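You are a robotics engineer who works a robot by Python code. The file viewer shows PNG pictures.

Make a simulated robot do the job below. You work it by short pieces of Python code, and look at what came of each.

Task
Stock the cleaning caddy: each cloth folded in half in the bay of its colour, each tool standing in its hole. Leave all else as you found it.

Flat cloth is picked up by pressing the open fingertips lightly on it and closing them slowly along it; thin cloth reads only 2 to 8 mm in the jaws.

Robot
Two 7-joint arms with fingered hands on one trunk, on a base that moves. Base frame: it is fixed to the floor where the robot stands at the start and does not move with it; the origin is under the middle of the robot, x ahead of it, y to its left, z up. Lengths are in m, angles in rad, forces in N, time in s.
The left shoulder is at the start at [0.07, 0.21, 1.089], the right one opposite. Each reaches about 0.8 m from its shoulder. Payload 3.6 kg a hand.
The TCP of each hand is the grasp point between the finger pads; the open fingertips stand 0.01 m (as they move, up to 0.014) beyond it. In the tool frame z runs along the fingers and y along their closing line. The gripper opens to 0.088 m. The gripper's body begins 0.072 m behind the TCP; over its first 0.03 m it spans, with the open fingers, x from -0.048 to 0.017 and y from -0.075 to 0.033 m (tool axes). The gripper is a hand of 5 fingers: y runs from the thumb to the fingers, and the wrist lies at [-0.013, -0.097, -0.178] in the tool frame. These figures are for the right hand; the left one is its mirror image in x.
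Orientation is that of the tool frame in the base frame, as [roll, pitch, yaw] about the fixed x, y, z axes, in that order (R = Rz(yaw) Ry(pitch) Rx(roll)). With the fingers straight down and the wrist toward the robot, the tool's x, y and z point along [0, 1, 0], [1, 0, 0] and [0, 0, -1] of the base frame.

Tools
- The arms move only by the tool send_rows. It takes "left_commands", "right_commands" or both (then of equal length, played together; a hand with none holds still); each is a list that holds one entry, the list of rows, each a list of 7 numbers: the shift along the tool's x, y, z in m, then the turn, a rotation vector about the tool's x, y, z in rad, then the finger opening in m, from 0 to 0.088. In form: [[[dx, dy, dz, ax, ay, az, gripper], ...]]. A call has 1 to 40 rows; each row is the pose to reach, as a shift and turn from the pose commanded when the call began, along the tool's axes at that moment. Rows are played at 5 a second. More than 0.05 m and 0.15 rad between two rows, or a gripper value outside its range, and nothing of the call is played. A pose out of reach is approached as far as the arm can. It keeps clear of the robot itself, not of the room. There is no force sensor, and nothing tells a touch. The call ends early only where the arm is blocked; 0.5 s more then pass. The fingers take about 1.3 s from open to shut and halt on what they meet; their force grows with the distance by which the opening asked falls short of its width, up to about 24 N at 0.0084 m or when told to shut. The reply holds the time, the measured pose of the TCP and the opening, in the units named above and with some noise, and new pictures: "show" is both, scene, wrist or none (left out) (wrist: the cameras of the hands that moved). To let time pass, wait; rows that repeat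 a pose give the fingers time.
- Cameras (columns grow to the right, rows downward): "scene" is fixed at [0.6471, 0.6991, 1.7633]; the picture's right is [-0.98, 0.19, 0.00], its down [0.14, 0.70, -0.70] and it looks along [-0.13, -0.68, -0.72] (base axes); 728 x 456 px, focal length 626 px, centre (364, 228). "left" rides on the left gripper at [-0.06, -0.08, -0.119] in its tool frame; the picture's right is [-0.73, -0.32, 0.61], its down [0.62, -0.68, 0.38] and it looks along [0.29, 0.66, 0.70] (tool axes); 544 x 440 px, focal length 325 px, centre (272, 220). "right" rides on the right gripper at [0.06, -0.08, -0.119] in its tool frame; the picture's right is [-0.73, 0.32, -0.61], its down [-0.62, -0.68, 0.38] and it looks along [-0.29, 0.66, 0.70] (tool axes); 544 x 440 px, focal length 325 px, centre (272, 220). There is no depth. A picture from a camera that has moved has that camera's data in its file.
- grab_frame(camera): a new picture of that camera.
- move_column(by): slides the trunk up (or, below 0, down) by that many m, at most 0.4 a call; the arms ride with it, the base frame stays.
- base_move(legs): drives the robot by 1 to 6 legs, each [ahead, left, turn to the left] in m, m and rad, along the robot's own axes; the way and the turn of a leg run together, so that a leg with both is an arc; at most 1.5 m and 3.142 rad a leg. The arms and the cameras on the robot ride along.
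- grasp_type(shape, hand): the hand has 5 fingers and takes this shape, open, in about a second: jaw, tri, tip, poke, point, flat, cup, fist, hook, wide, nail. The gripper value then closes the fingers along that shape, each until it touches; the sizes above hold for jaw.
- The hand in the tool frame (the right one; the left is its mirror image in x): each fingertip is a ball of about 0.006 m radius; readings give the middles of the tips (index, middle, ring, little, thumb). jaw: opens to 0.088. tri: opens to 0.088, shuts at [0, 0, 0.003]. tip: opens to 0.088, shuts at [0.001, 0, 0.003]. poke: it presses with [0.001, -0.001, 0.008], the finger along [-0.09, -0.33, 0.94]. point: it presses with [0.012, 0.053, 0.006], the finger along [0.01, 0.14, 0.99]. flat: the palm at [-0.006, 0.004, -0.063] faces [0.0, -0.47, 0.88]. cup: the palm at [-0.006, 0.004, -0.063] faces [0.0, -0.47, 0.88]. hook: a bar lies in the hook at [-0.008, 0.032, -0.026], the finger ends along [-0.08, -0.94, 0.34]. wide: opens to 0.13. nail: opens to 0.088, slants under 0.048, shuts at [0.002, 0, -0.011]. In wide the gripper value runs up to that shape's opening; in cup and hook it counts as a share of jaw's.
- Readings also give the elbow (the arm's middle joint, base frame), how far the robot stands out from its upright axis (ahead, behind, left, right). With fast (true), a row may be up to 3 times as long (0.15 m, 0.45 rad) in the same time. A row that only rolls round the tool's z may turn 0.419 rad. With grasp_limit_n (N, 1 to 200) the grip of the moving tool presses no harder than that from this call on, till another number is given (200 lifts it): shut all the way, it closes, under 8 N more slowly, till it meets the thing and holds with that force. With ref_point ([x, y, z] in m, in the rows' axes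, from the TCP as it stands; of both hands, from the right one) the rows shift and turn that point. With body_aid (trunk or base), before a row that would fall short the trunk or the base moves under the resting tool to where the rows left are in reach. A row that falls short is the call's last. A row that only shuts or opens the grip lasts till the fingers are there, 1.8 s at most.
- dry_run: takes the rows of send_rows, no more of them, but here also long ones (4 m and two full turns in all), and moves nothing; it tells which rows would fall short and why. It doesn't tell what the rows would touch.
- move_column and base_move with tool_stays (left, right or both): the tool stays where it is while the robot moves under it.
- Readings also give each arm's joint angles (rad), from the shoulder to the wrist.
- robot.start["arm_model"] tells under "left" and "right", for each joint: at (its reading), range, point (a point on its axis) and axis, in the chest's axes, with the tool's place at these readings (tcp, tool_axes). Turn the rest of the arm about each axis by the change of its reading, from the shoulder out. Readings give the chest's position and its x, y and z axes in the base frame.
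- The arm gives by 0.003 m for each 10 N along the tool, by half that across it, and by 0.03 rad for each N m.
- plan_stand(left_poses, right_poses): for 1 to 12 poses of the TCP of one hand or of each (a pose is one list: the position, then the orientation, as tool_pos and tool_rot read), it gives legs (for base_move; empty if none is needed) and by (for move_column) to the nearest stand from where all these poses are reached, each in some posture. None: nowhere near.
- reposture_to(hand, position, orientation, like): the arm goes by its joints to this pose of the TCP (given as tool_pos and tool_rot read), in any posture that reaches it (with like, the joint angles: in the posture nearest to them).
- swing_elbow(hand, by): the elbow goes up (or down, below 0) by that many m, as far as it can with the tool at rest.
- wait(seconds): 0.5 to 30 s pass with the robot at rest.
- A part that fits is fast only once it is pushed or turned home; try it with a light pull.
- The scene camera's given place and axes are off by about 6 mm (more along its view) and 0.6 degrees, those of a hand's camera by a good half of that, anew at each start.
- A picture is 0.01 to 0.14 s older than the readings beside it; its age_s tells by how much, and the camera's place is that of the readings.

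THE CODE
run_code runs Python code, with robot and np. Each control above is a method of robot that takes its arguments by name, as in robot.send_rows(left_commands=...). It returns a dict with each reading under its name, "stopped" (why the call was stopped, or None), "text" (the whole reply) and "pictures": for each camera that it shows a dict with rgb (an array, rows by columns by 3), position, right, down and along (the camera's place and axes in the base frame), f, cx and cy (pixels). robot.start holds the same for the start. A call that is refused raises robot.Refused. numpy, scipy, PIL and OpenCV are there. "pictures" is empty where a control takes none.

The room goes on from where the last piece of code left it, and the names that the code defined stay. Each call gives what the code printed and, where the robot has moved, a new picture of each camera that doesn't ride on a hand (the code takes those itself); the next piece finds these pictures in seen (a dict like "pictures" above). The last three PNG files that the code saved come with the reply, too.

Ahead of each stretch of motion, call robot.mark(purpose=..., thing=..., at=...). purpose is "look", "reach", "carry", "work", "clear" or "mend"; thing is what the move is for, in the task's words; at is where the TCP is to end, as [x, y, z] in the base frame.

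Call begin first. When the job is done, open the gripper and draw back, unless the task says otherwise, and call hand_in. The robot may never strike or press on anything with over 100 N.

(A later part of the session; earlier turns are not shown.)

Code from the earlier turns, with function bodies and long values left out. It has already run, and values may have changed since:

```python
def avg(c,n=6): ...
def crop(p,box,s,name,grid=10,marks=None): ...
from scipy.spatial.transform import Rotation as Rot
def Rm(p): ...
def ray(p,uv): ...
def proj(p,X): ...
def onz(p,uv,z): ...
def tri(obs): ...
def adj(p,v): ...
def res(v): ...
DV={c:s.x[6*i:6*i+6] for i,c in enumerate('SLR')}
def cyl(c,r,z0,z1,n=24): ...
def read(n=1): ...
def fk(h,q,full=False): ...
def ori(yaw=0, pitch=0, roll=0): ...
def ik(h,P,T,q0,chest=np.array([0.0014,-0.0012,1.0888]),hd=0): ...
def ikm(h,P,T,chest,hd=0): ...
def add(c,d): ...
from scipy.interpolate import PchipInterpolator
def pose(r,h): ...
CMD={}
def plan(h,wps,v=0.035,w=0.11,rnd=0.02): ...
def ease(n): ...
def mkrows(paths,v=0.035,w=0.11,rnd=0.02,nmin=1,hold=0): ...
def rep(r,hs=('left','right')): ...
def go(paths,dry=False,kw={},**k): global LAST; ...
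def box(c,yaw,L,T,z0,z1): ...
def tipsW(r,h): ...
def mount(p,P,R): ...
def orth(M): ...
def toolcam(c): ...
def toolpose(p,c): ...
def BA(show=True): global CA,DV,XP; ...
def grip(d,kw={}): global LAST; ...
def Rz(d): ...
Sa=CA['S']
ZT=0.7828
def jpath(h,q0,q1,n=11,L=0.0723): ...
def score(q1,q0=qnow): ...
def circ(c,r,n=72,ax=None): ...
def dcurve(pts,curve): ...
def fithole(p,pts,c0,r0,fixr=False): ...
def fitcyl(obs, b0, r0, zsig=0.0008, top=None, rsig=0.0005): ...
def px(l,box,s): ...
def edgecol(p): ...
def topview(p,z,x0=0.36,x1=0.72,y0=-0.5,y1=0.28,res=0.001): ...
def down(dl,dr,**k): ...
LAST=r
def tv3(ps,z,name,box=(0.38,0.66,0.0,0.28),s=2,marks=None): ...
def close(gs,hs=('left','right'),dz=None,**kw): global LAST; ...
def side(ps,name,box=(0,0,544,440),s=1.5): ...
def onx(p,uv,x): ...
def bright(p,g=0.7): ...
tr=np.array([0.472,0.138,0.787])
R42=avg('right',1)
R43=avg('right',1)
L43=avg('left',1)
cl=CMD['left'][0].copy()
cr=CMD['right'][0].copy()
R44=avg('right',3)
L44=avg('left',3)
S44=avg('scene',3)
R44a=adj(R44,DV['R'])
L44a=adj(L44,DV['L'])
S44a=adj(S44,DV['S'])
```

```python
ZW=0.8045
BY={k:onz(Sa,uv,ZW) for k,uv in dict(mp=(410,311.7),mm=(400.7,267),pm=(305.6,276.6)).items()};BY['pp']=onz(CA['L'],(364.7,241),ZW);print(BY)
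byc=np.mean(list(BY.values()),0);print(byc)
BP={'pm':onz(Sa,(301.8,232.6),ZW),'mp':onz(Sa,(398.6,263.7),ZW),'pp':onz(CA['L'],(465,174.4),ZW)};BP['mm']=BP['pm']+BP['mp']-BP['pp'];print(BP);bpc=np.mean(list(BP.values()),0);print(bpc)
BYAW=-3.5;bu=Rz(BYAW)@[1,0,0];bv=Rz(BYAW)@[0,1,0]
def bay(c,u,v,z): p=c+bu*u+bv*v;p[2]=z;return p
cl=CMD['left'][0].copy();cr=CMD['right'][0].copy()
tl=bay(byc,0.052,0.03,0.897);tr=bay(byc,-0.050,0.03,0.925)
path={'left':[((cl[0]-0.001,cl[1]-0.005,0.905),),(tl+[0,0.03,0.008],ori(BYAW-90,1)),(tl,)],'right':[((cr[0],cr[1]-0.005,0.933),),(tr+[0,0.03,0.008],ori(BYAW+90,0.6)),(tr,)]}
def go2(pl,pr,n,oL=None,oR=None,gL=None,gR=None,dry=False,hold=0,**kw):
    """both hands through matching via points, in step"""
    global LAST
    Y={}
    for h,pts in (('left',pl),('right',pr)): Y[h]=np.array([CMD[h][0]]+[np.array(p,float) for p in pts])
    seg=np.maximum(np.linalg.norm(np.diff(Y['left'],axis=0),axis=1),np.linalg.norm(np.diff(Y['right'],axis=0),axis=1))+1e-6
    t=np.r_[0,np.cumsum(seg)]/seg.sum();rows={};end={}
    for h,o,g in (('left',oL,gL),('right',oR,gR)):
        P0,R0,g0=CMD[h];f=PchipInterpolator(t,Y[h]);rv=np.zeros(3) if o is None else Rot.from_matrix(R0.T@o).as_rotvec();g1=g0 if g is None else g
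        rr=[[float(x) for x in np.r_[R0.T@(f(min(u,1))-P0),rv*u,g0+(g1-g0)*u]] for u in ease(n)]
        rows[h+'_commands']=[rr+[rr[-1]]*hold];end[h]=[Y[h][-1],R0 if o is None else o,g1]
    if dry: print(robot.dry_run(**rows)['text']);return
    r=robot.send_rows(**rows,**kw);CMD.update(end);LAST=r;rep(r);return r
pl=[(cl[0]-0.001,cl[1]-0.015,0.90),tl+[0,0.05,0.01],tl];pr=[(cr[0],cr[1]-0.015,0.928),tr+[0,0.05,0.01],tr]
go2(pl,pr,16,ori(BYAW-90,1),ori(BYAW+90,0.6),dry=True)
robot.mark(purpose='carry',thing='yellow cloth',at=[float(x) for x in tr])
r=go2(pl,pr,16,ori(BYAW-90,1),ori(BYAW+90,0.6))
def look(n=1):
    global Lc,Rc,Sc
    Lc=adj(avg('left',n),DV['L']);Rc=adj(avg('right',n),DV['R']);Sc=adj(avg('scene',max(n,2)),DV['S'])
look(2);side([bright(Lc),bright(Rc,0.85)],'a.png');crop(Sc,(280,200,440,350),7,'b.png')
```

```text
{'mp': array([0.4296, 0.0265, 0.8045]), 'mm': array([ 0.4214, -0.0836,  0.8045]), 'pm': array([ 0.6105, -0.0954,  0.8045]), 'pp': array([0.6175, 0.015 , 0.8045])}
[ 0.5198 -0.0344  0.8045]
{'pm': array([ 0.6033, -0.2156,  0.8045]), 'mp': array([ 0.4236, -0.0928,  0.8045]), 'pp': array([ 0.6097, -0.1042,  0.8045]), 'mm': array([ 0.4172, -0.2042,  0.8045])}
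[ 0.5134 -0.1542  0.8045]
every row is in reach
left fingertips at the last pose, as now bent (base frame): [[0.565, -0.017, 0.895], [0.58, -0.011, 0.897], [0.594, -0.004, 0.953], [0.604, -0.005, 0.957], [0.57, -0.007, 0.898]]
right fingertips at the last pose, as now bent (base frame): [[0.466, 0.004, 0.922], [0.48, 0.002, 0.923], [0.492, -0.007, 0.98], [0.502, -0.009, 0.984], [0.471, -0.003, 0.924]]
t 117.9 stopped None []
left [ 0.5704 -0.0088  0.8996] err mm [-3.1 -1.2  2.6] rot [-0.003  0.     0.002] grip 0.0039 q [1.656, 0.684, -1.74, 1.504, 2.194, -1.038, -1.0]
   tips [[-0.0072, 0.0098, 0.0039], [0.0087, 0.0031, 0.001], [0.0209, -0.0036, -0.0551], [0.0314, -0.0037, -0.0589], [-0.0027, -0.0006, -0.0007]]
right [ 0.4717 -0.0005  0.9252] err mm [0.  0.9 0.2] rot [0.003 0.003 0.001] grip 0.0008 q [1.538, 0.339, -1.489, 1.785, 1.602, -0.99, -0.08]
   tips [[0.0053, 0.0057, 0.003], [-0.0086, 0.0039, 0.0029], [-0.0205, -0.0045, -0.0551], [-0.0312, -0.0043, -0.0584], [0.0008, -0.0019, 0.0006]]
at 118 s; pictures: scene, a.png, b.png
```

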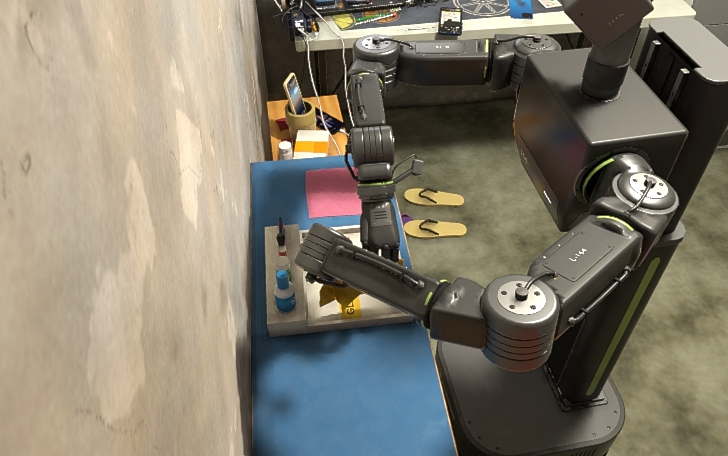

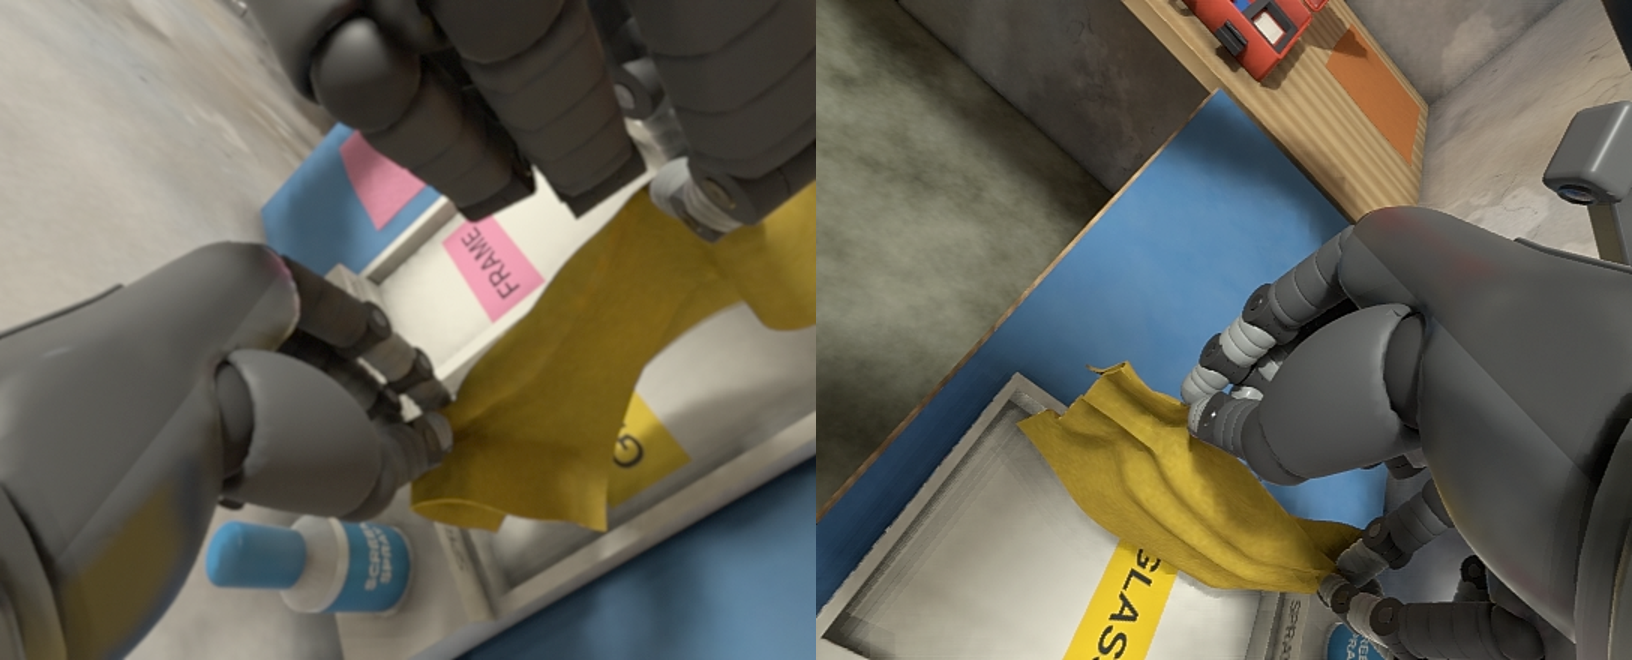

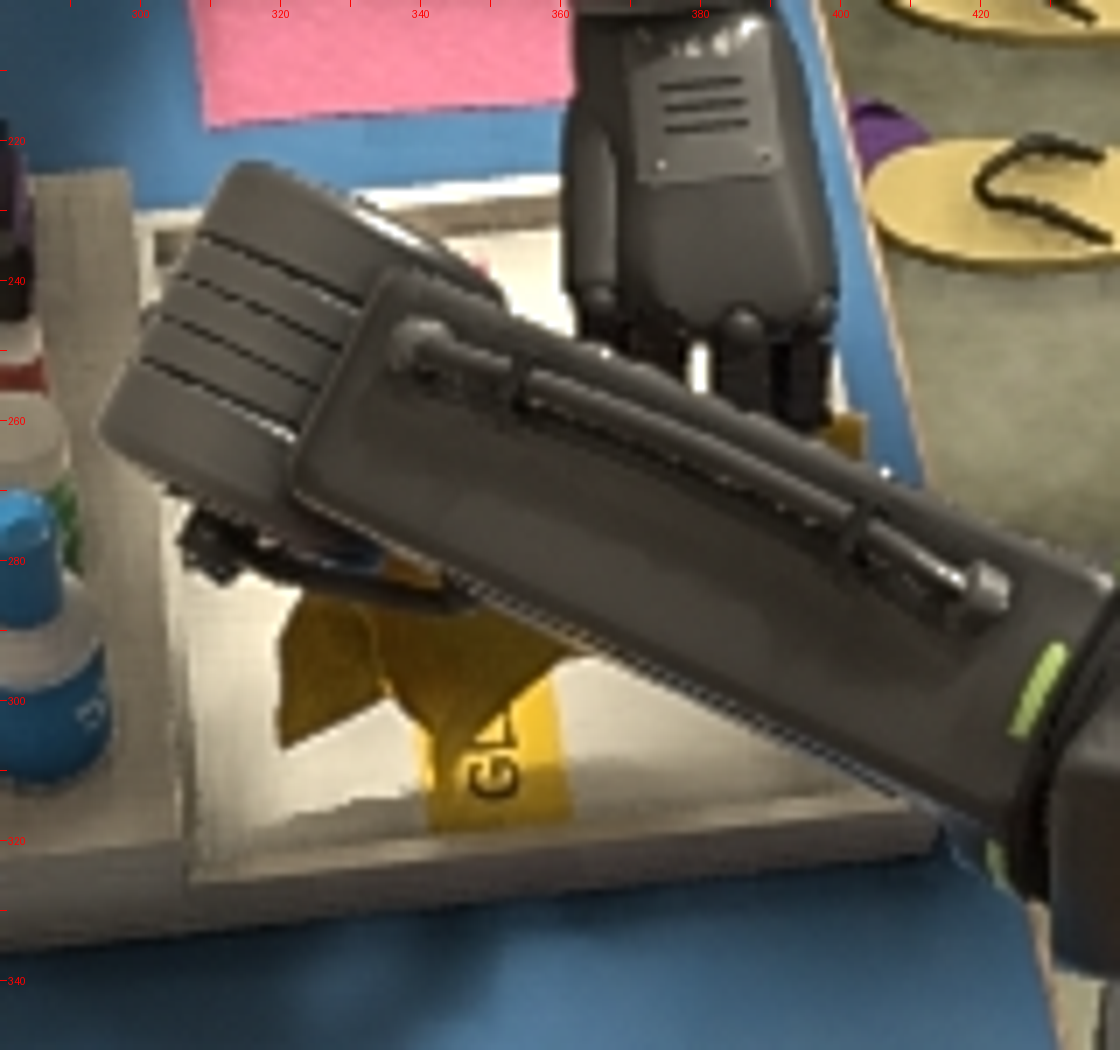

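```python
print('pp',tri([(Lc,(404,354)),(Sc,(343.3,310))]),'pm',tri([(Lc,(331.5,354)),(Sc,(320.3,307))]))
for z in (0.81,0.82,0.83,0.84): print(z,onz(Rc,(134.7,281.3),z))
crop(bright(Rc,0.85),(110,210,400,420),5,'a.png',20);crop(bright(Lc),(250,90,544,380),4,'b.png',20)
```

```text
pp [0.5544 0.029  0.8445] pm [0.5938 0.0031 0.8297]
0.81 [0.4371 0.0102 0.81  ]
0.82 [0.4358 0.0063 0.82  ]
0.83 [0.4346 0.0024 0.83  ]
0.84 [ 0.4333 -0.0015  0.84  ]
at 118 s; pictures: a.png, b.png
```

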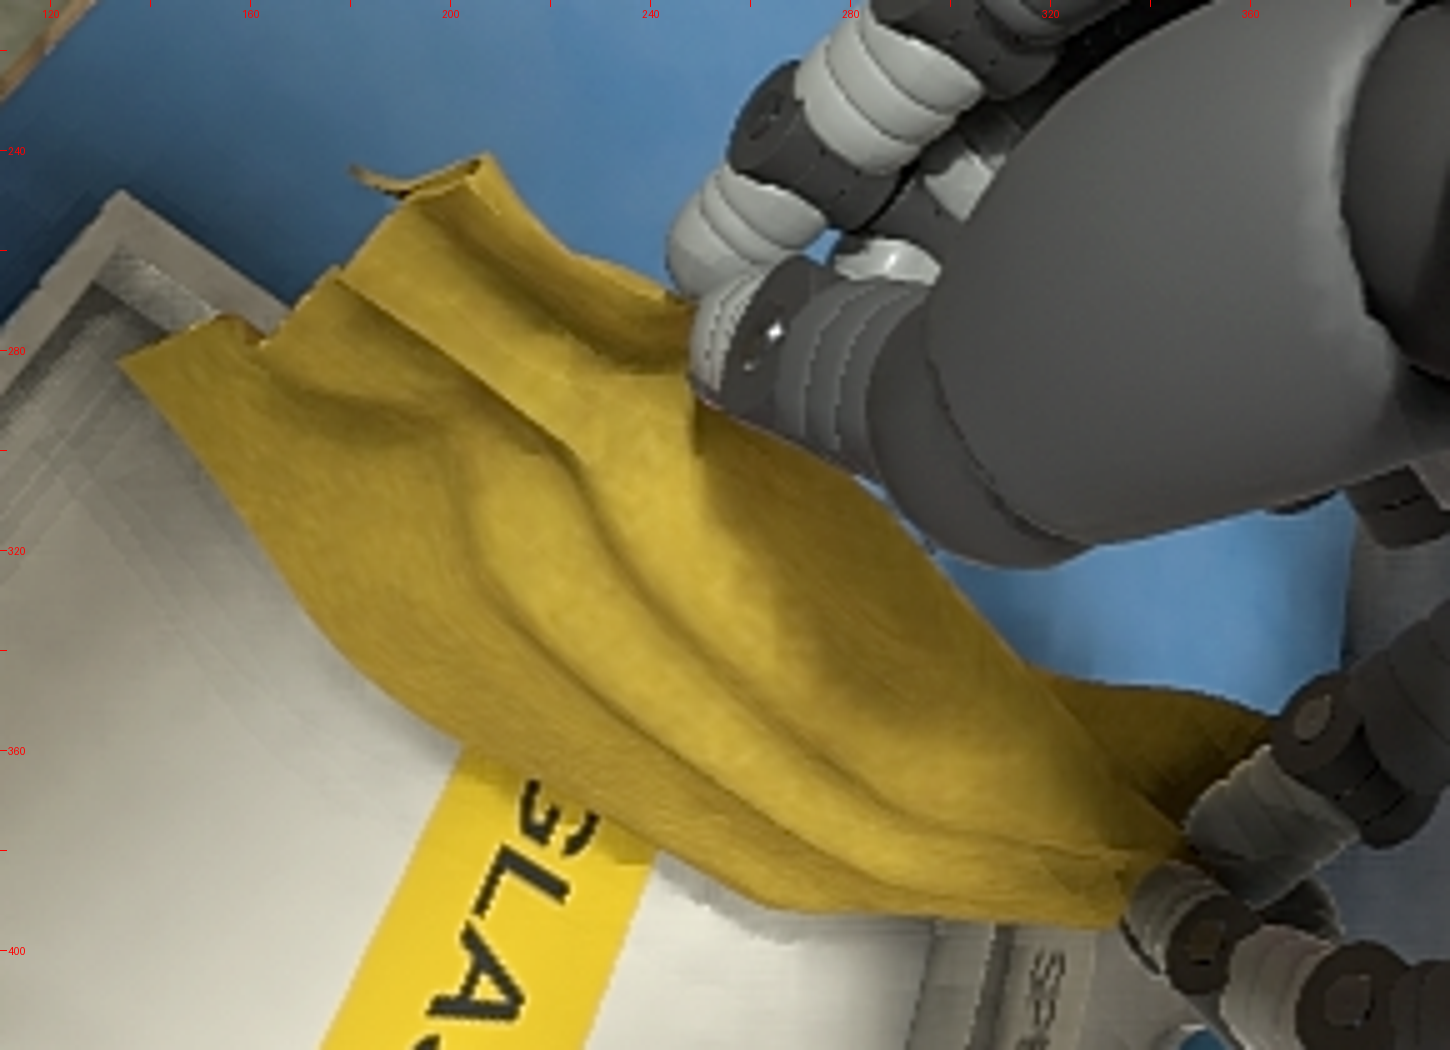

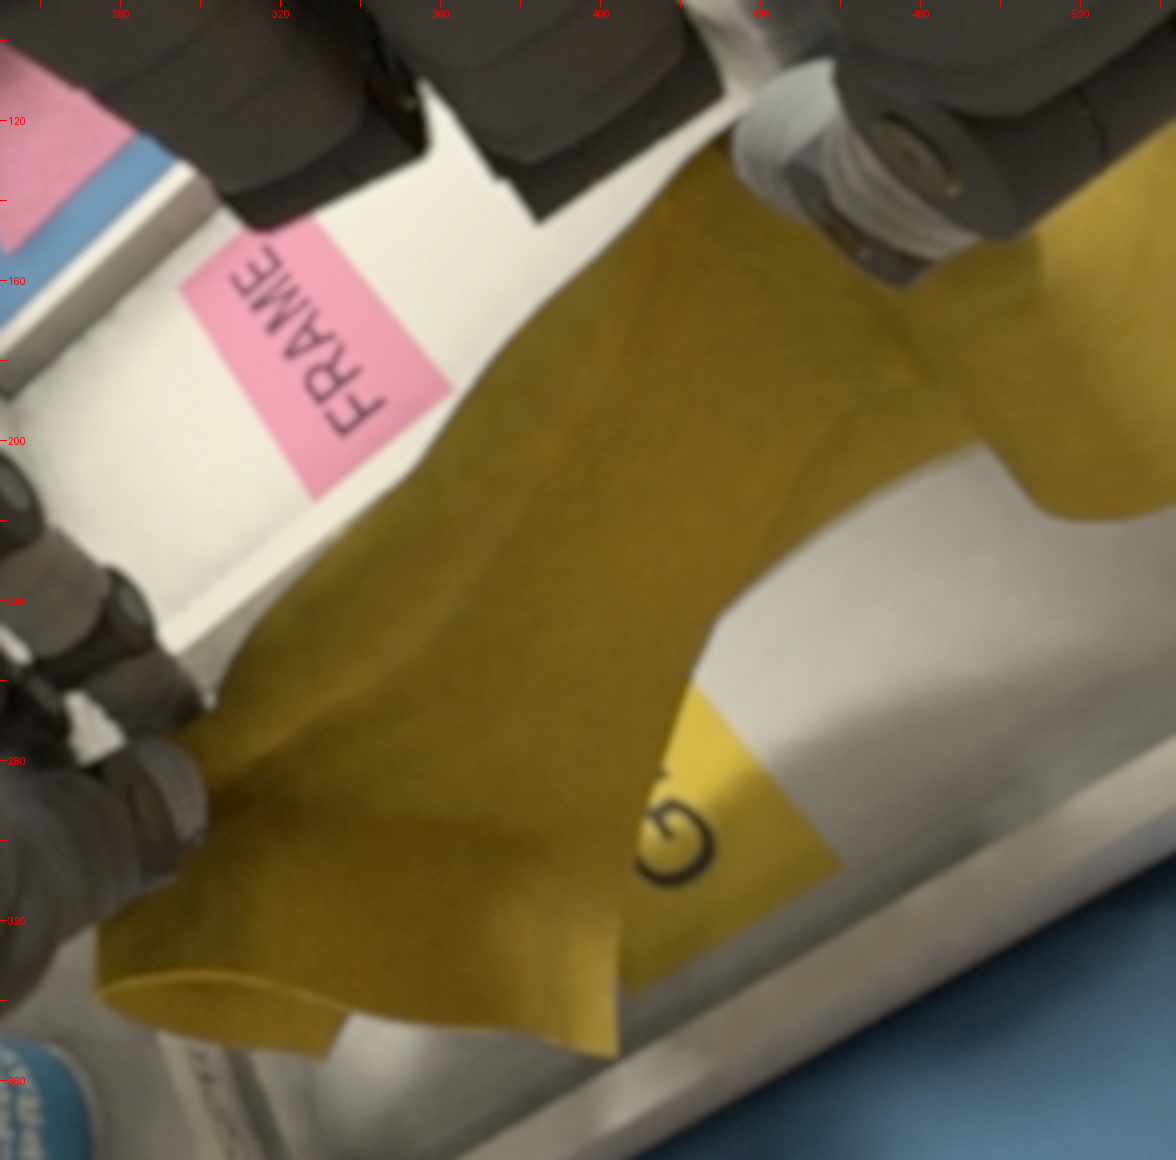

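```python
def Lp(v,z,u=0.053): return bay(byc,u,v,z)
def Rp(v,z,u=-0.047): return bay(byc,u,v,z)
pl=[Lp(0.030,0.853),Lp(0.002,0.838),Lp(-0.02,0.815)];pr=[Rp(0.033,0.876),Rp(0.004,0.862),Rp(-0.022,0.838)]
robot.mark(purpose='work',thing='yellow cloth',at=[float(x) for x in pr[-1]])
r=go2(pl,pr,14)
def show(n=2,box=(0.40,0.66,-0.14,0.08),z=0.789):
    look(n);side([bright(Lc),bright(Rc,0.85)],'a.png');crop(Sc,(280,200,440,350),6,'b.png');tv3([Sc,bright(Lc),Rc],z,'c.png',box=box,marks=[CMD['left'][0],CMD['right'][0]])
show()
```

```text
t 122.6 stopped None []
left [ 0.5715 -0.0579  0.816 ] err mm [ 0.1 -0.3  1. ] rot [-0.003  0.     0.002] grip 0.0039 q [1.506, 0.545, -1.782, 1.433, 2.115, -0.873, -1.002]
   tips [[-0.0072, 0.0098, 0.0039], [0.0087, 0.0031, 0.001], [0.0209, -0.0036, -0.0551], [0.0314, -0.0037, -0.0589], [-0.0027, -0.0006, -0.0007]]
right [ 0.4707 -0.0534  0.8384] err mm [-0.8  0.1  0.4] rot [0.003 0.003 0.001] grip 0.0008 q [1.382, 0.497, -1.587, 1.859, 1.497, -0.867, -0.19]
   tips [[0.0053, 0.0057, 0.003], [-0.0086, 0.0039, 0.0029], [-0.0205, -0.0045, -0.0551], [-0.0312, -0.0043, -0.0584], [0.0008, -0.0019, 0.0006]]
at 123 s; pictures: scene, a.png, b.png, c.png
```

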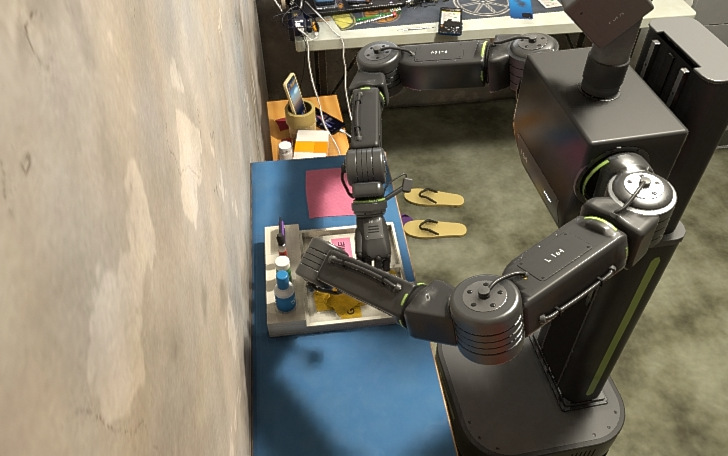

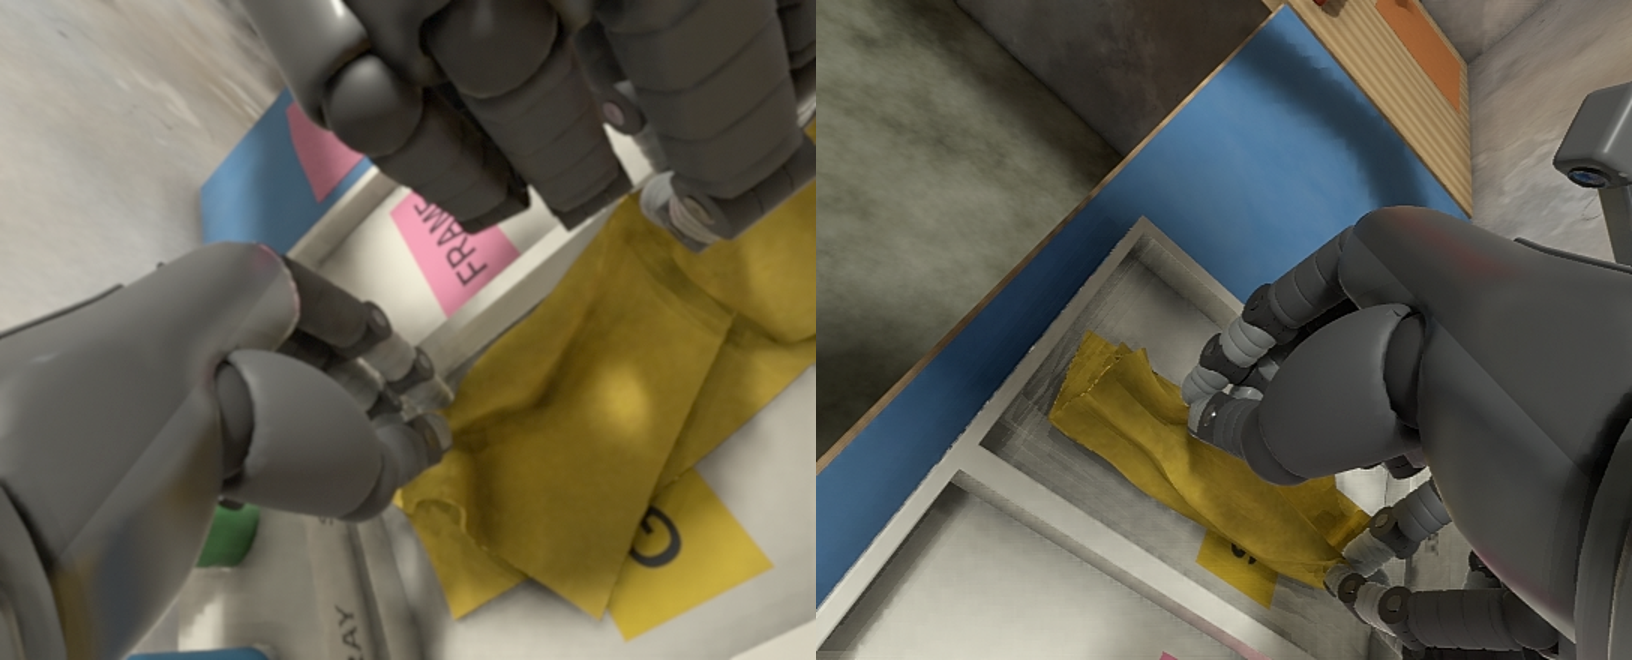

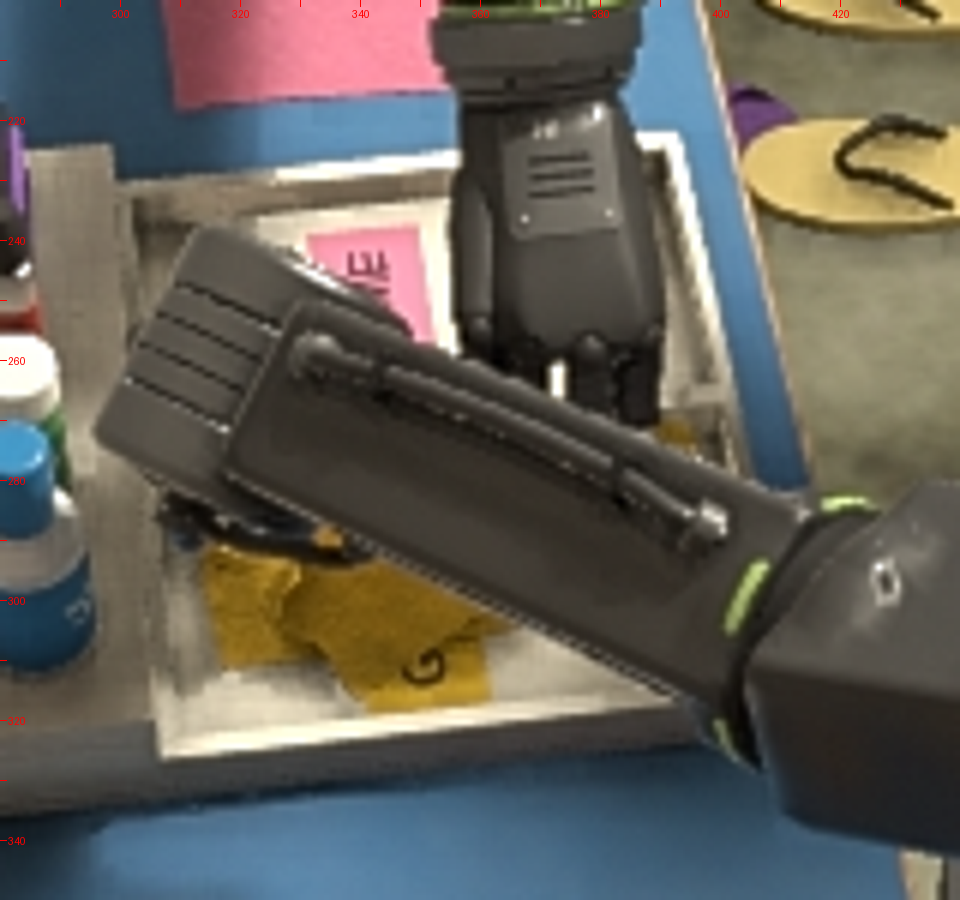

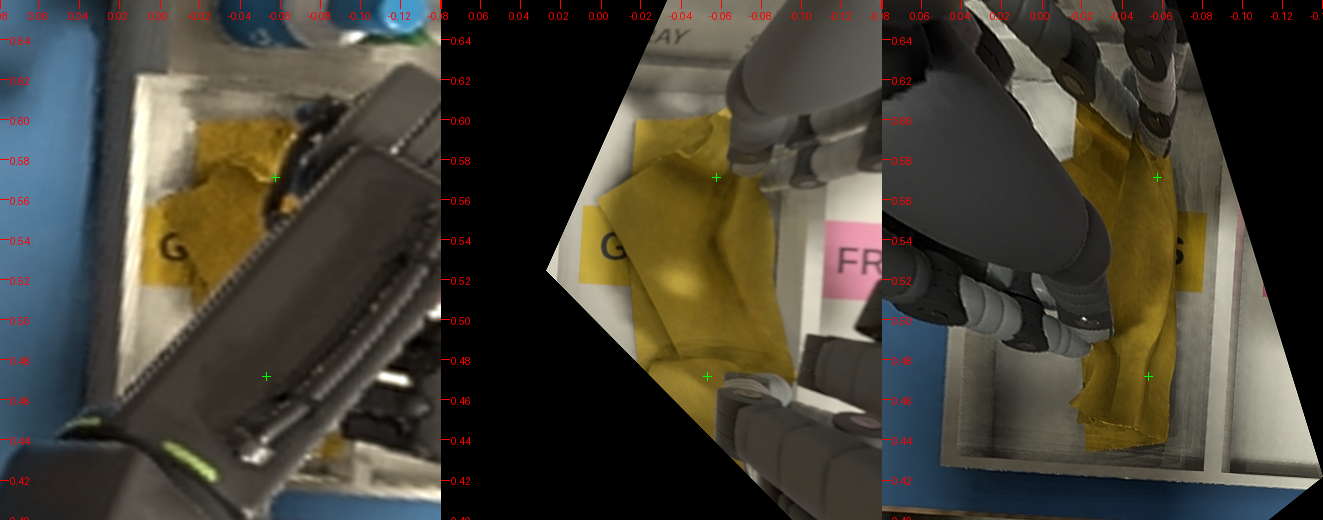

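```python
pl=[Lp(-0.02,0.809),Lp(-0.02,0.803)];pr=[Rp(-0.002,0.826),Rp(0.014,0.808)]
robot.mark(purpose='work',thing='yellow cloth',at=[float(x) for x in pr[-1]])
r=go2(pl,pr,9)
show()
```

```text
t 124.7 stopped None []
left [ 0.5703 -0.0567  0.804 ] err mm [-1.1  0.9  1. ] rot [-0.003  0.     0.002] grip 0.0039 q [1.484, 0.543, -1.782, 1.424, 2.105, -0.862, -1.016]
   tips [[-0.0072, 0.0098, 0.0039], [0.0087, 0.0031, 0.001], [0.0209, -0.0036, -0.0551], [0.0314, -0.0037, -0.0589], [-0.0027, -0.0006, -0.0007]]
right [ 0.4737 -0.0164  0.8088] err mm [-0.   1.1  0.8] rot [0.001 0.003 0.001] grip 0.0007 q [1.33, 0.375, -1.614, 1.749, 1.426, -0.833, -0.166]
   tips [[0.0053, 0.0057, 0.003], [-0.0086, 0.0039, 0.0029], [-0.0205, -0.0045, -0.0551], [-0.0312, -0.0043, -0.0584], [0.0008, -0.0019, 0.0006]]
at 125 s; pictures: scene, a.png, b.png, c.png
```

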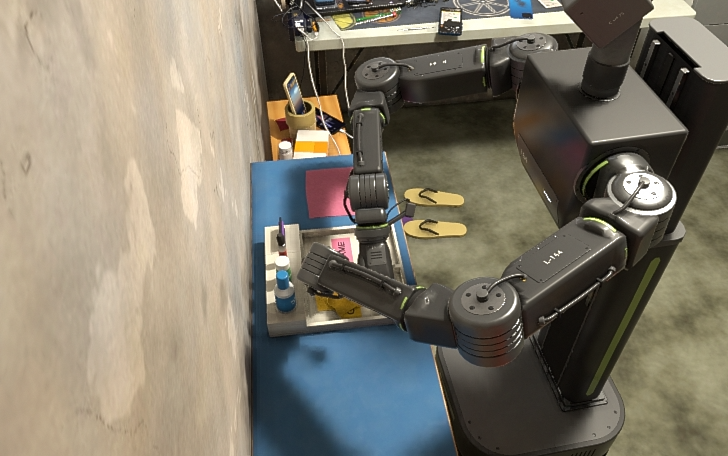

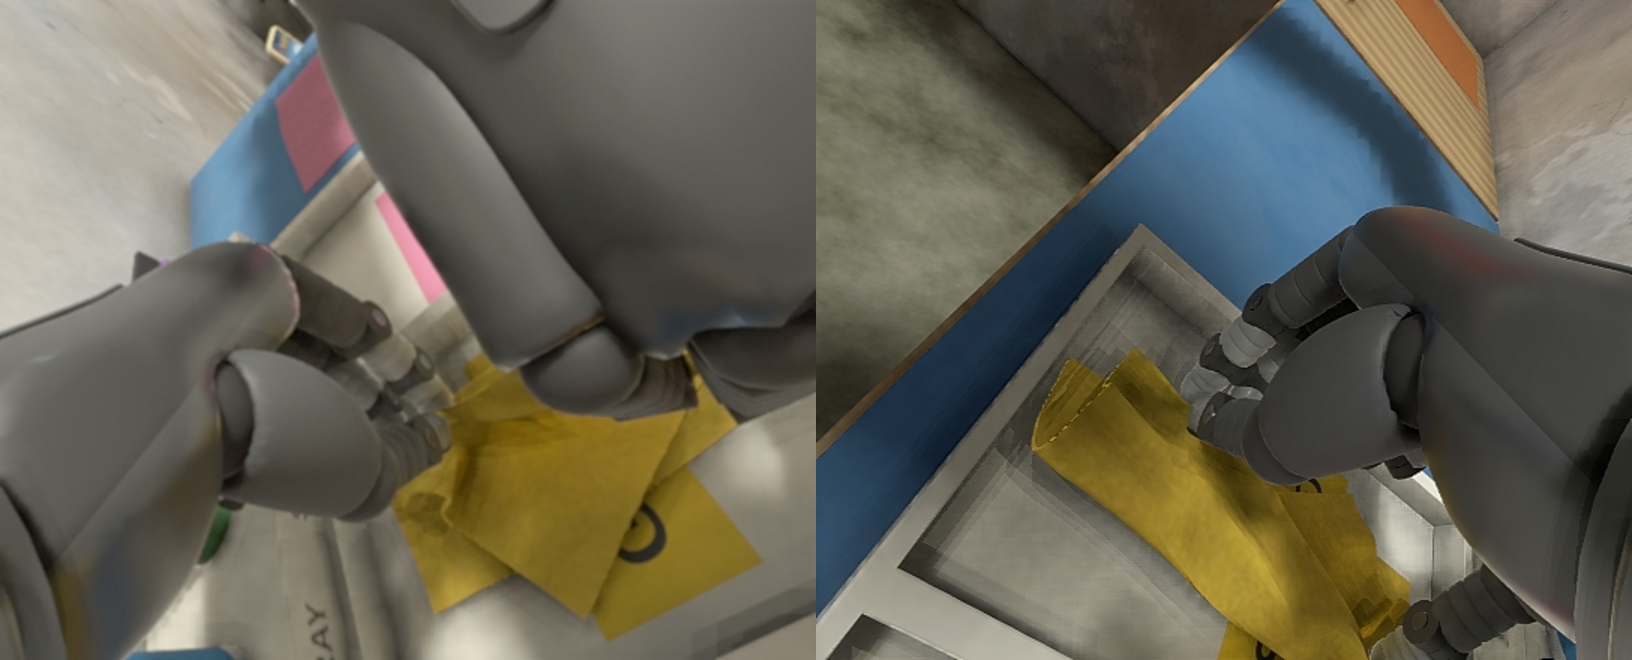

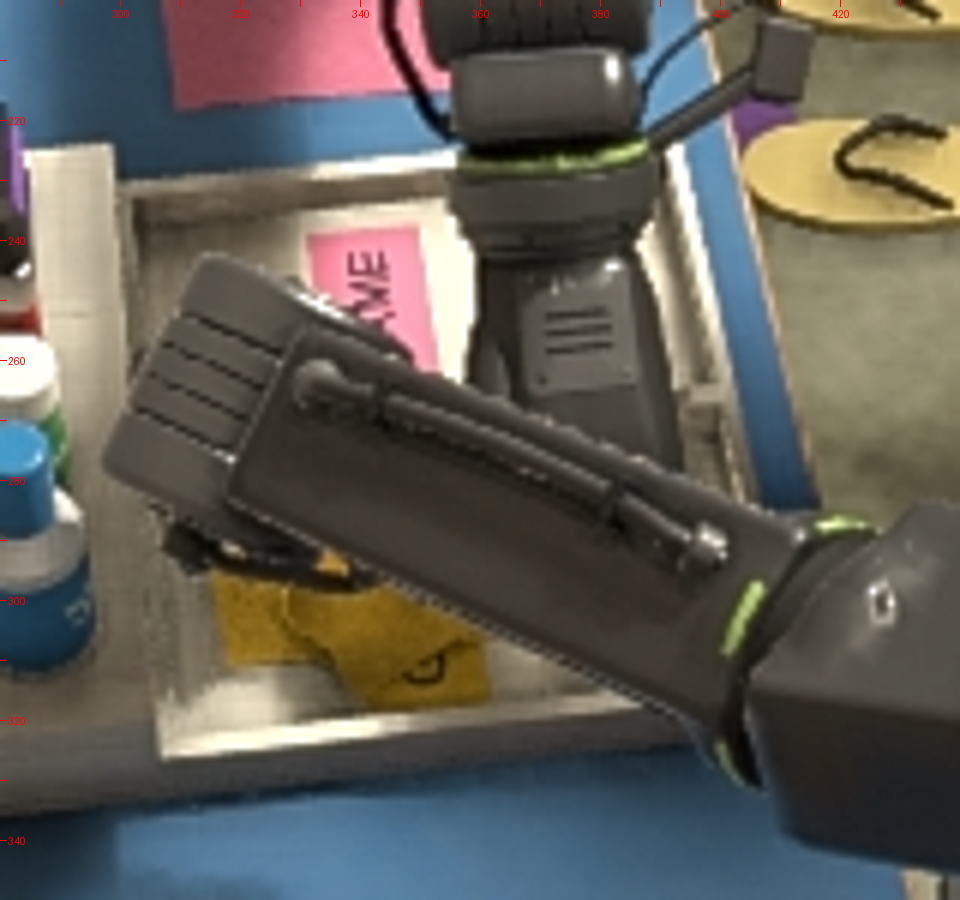

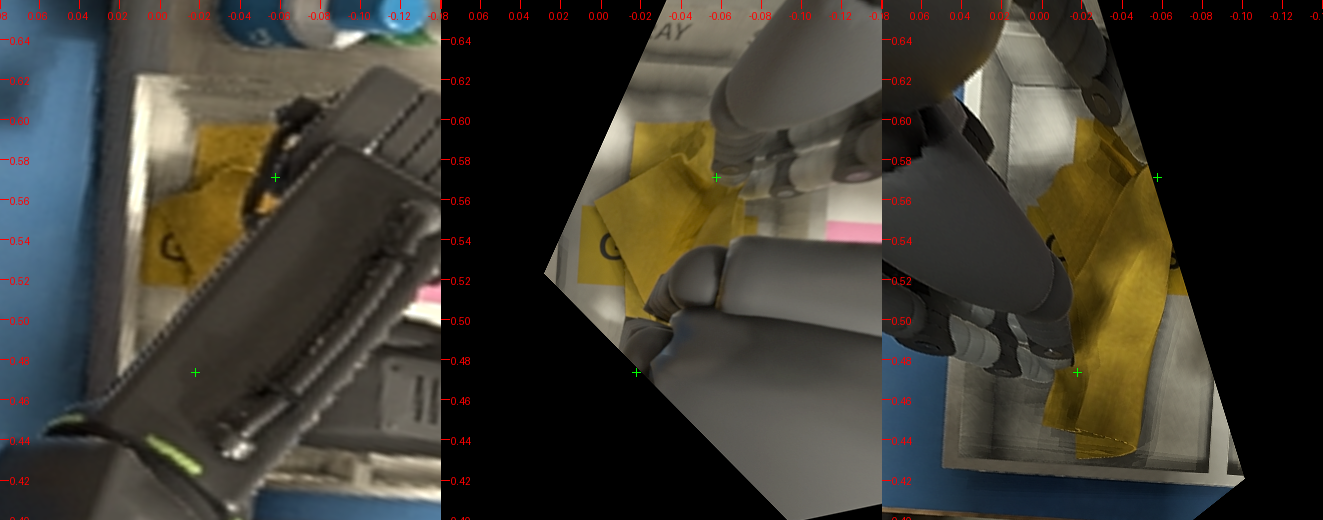

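```python
pl=[Lp(0.0,0.845),Lp(0.036,0.876)];pr=[Rp(0.02,0.865),Rp(0.038,0.905)]
robot.mark(purpose='mend',thing='yellow cloth',at=[float(x) for x in pr[-1]])
r=go2(pl,pr,10)
show()
```

```text
t 127.2 stopped None []
left [ 0.5745 -0.0028  0.8771] err mm [-0.4 -1.1  1.1] rot [-0.005 -0.001  0.002] grip 0.0039 q [1.606, 0.689, -1.733, 1.485, 2.176, -1.023, -1.037]
   tips [[-0.0072, 0.0098, 0.0039], [0.0087, 0.0031, 0.001], [0.0209, -0.0036, -0.0551], [0.0314, -0.0037, -0.0589], [-0.0029, -0.0001, 0.0]]
right [0.4759 0.005  0.9034] err mm [ 0.7 -1.4 -1.6] rot [0.001 0.003 0.001] grip 0.0007 q [1.496, 0.312, -1.508, 1.752, 1.564, -0.967, -0.093]
   tips [[0.0053, 0.0057, 0.003], [-0.0086, 0.0039, 0.0029], [-0.0205, -0.0045, -0.0551], [-0.0312, -0.0043, -0.0584], [0.0008, -0.0019, 0.0006]]
at 129 s; pictures: scene, a.png, b.png, c.png
```

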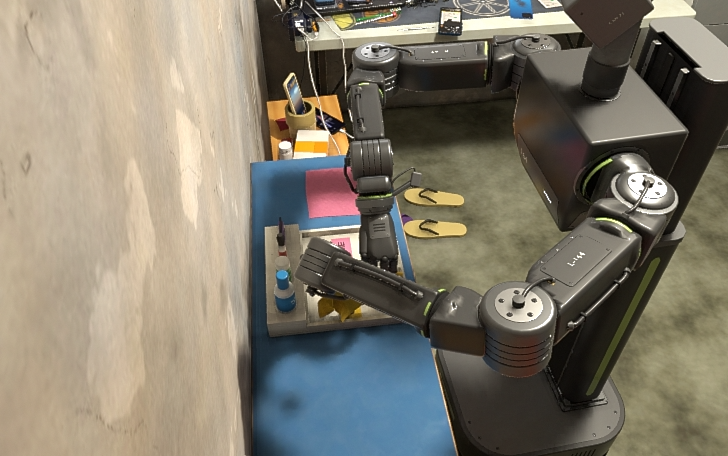

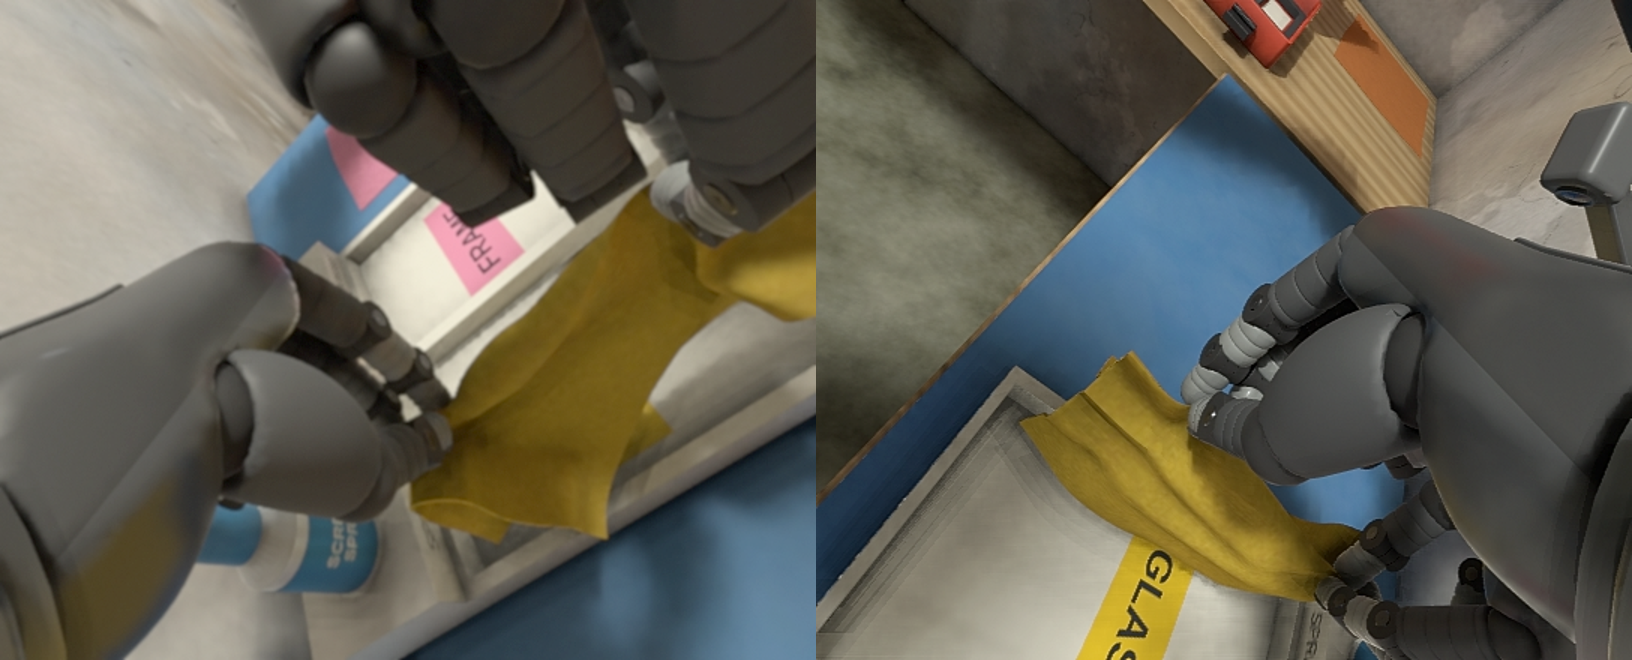

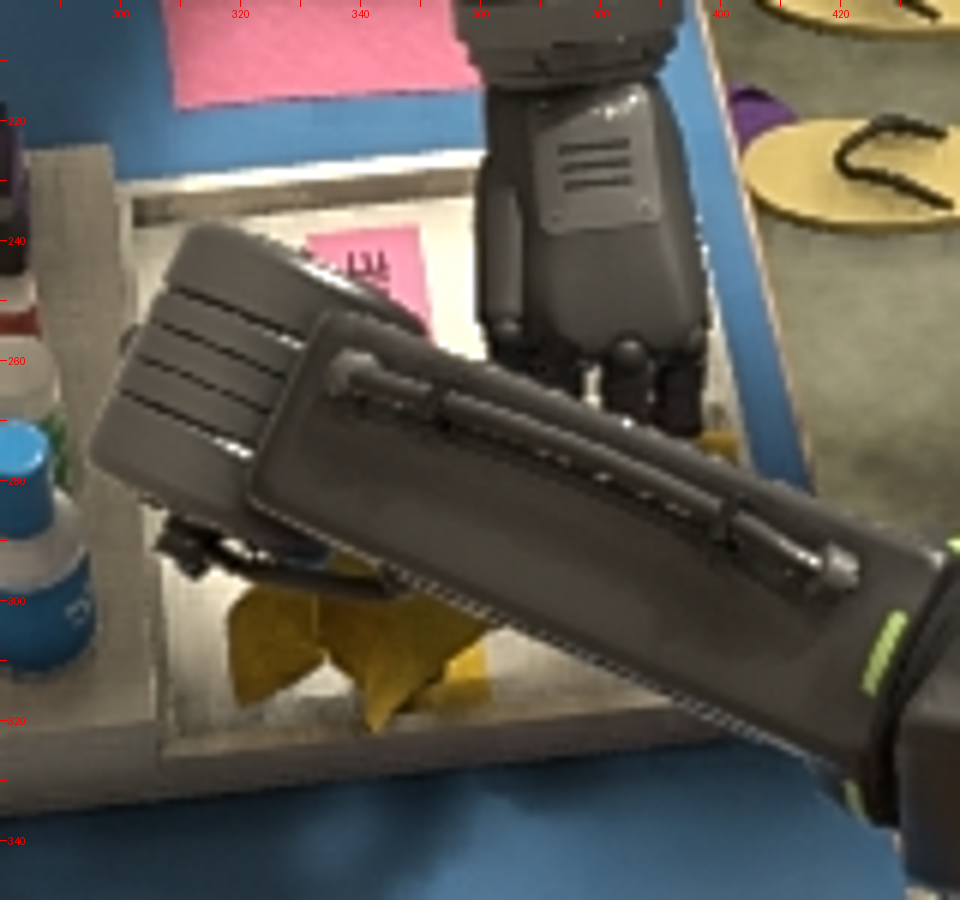

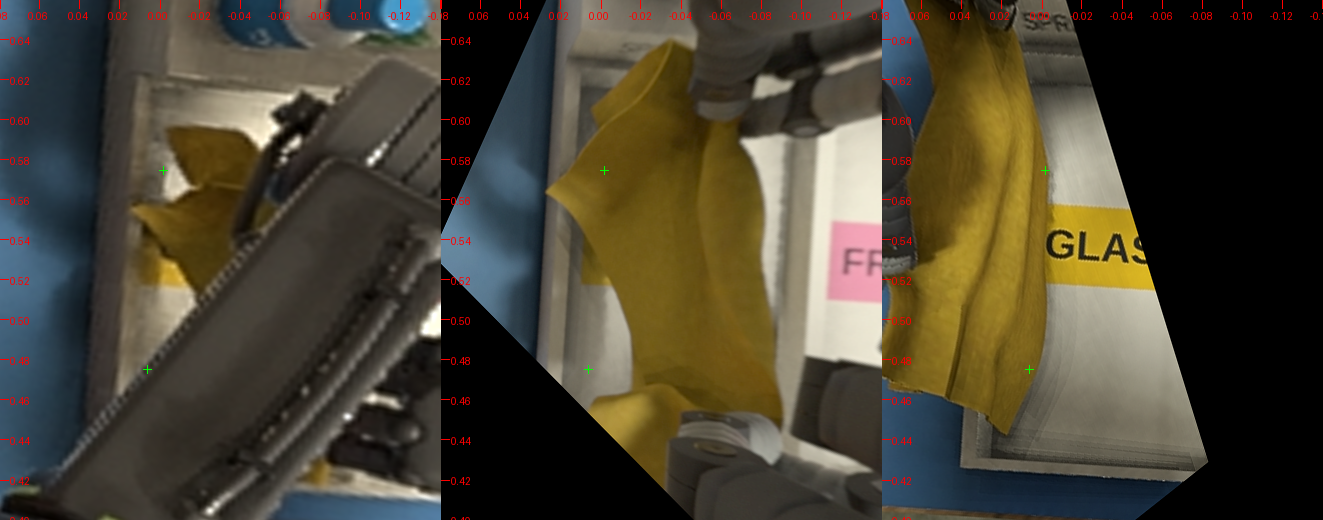

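```python
pl=[Lp(0.038,0.865),Lp(0.03,0.858),Lp(0.032,0.862)];pr=[Rp(0.04,0.884),Rp(0.014,0.856),Rp(0.032,0.832)]
robot.mark(purpose='work',thing='yellow cloth',at=[float(x) for x in pr[-1]])
r=go2(pl,pr,13)
show()
```

```text
t 131.6 stopped None []
left [ 0.573  -0.0046  0.8631] err mm [-1.6  1.1  1.1] rot [-0.004  0.001  0.002] grip 0.0039 q [1.593, 0.679, -1.761, 1.484, 2.178, -0.99, -1.051]
   tips [[-0.0072, 0.0098, 0.0039], [0.0087, 0.0031, 0.001], [0.0209, -0.0036, -0.0551], [0.0314, -0.0037, -0.0589], [-0.0029, -0.0001, 0.0]]
right [0.4747 0.0002 0.8323] err mm [-0.1 -0.2  0.3] rot [0.001 0.003 0.001] grip 0.0007 q [1.386, 0.326, -1.602, 1.737, 1.457, -0.857, -0.124]
   tips [[0.0053, 0.0057, 0.003], [-0.0086, 0.0039, 0.0029], [-0.0205, -0.0045, -0.0551], [-0.0312, -0.0043, -0.0584], [0.0008, -0.0019, 0.0006]]
at 132 s; pictures: scene, a.png, b.png, c.png
```

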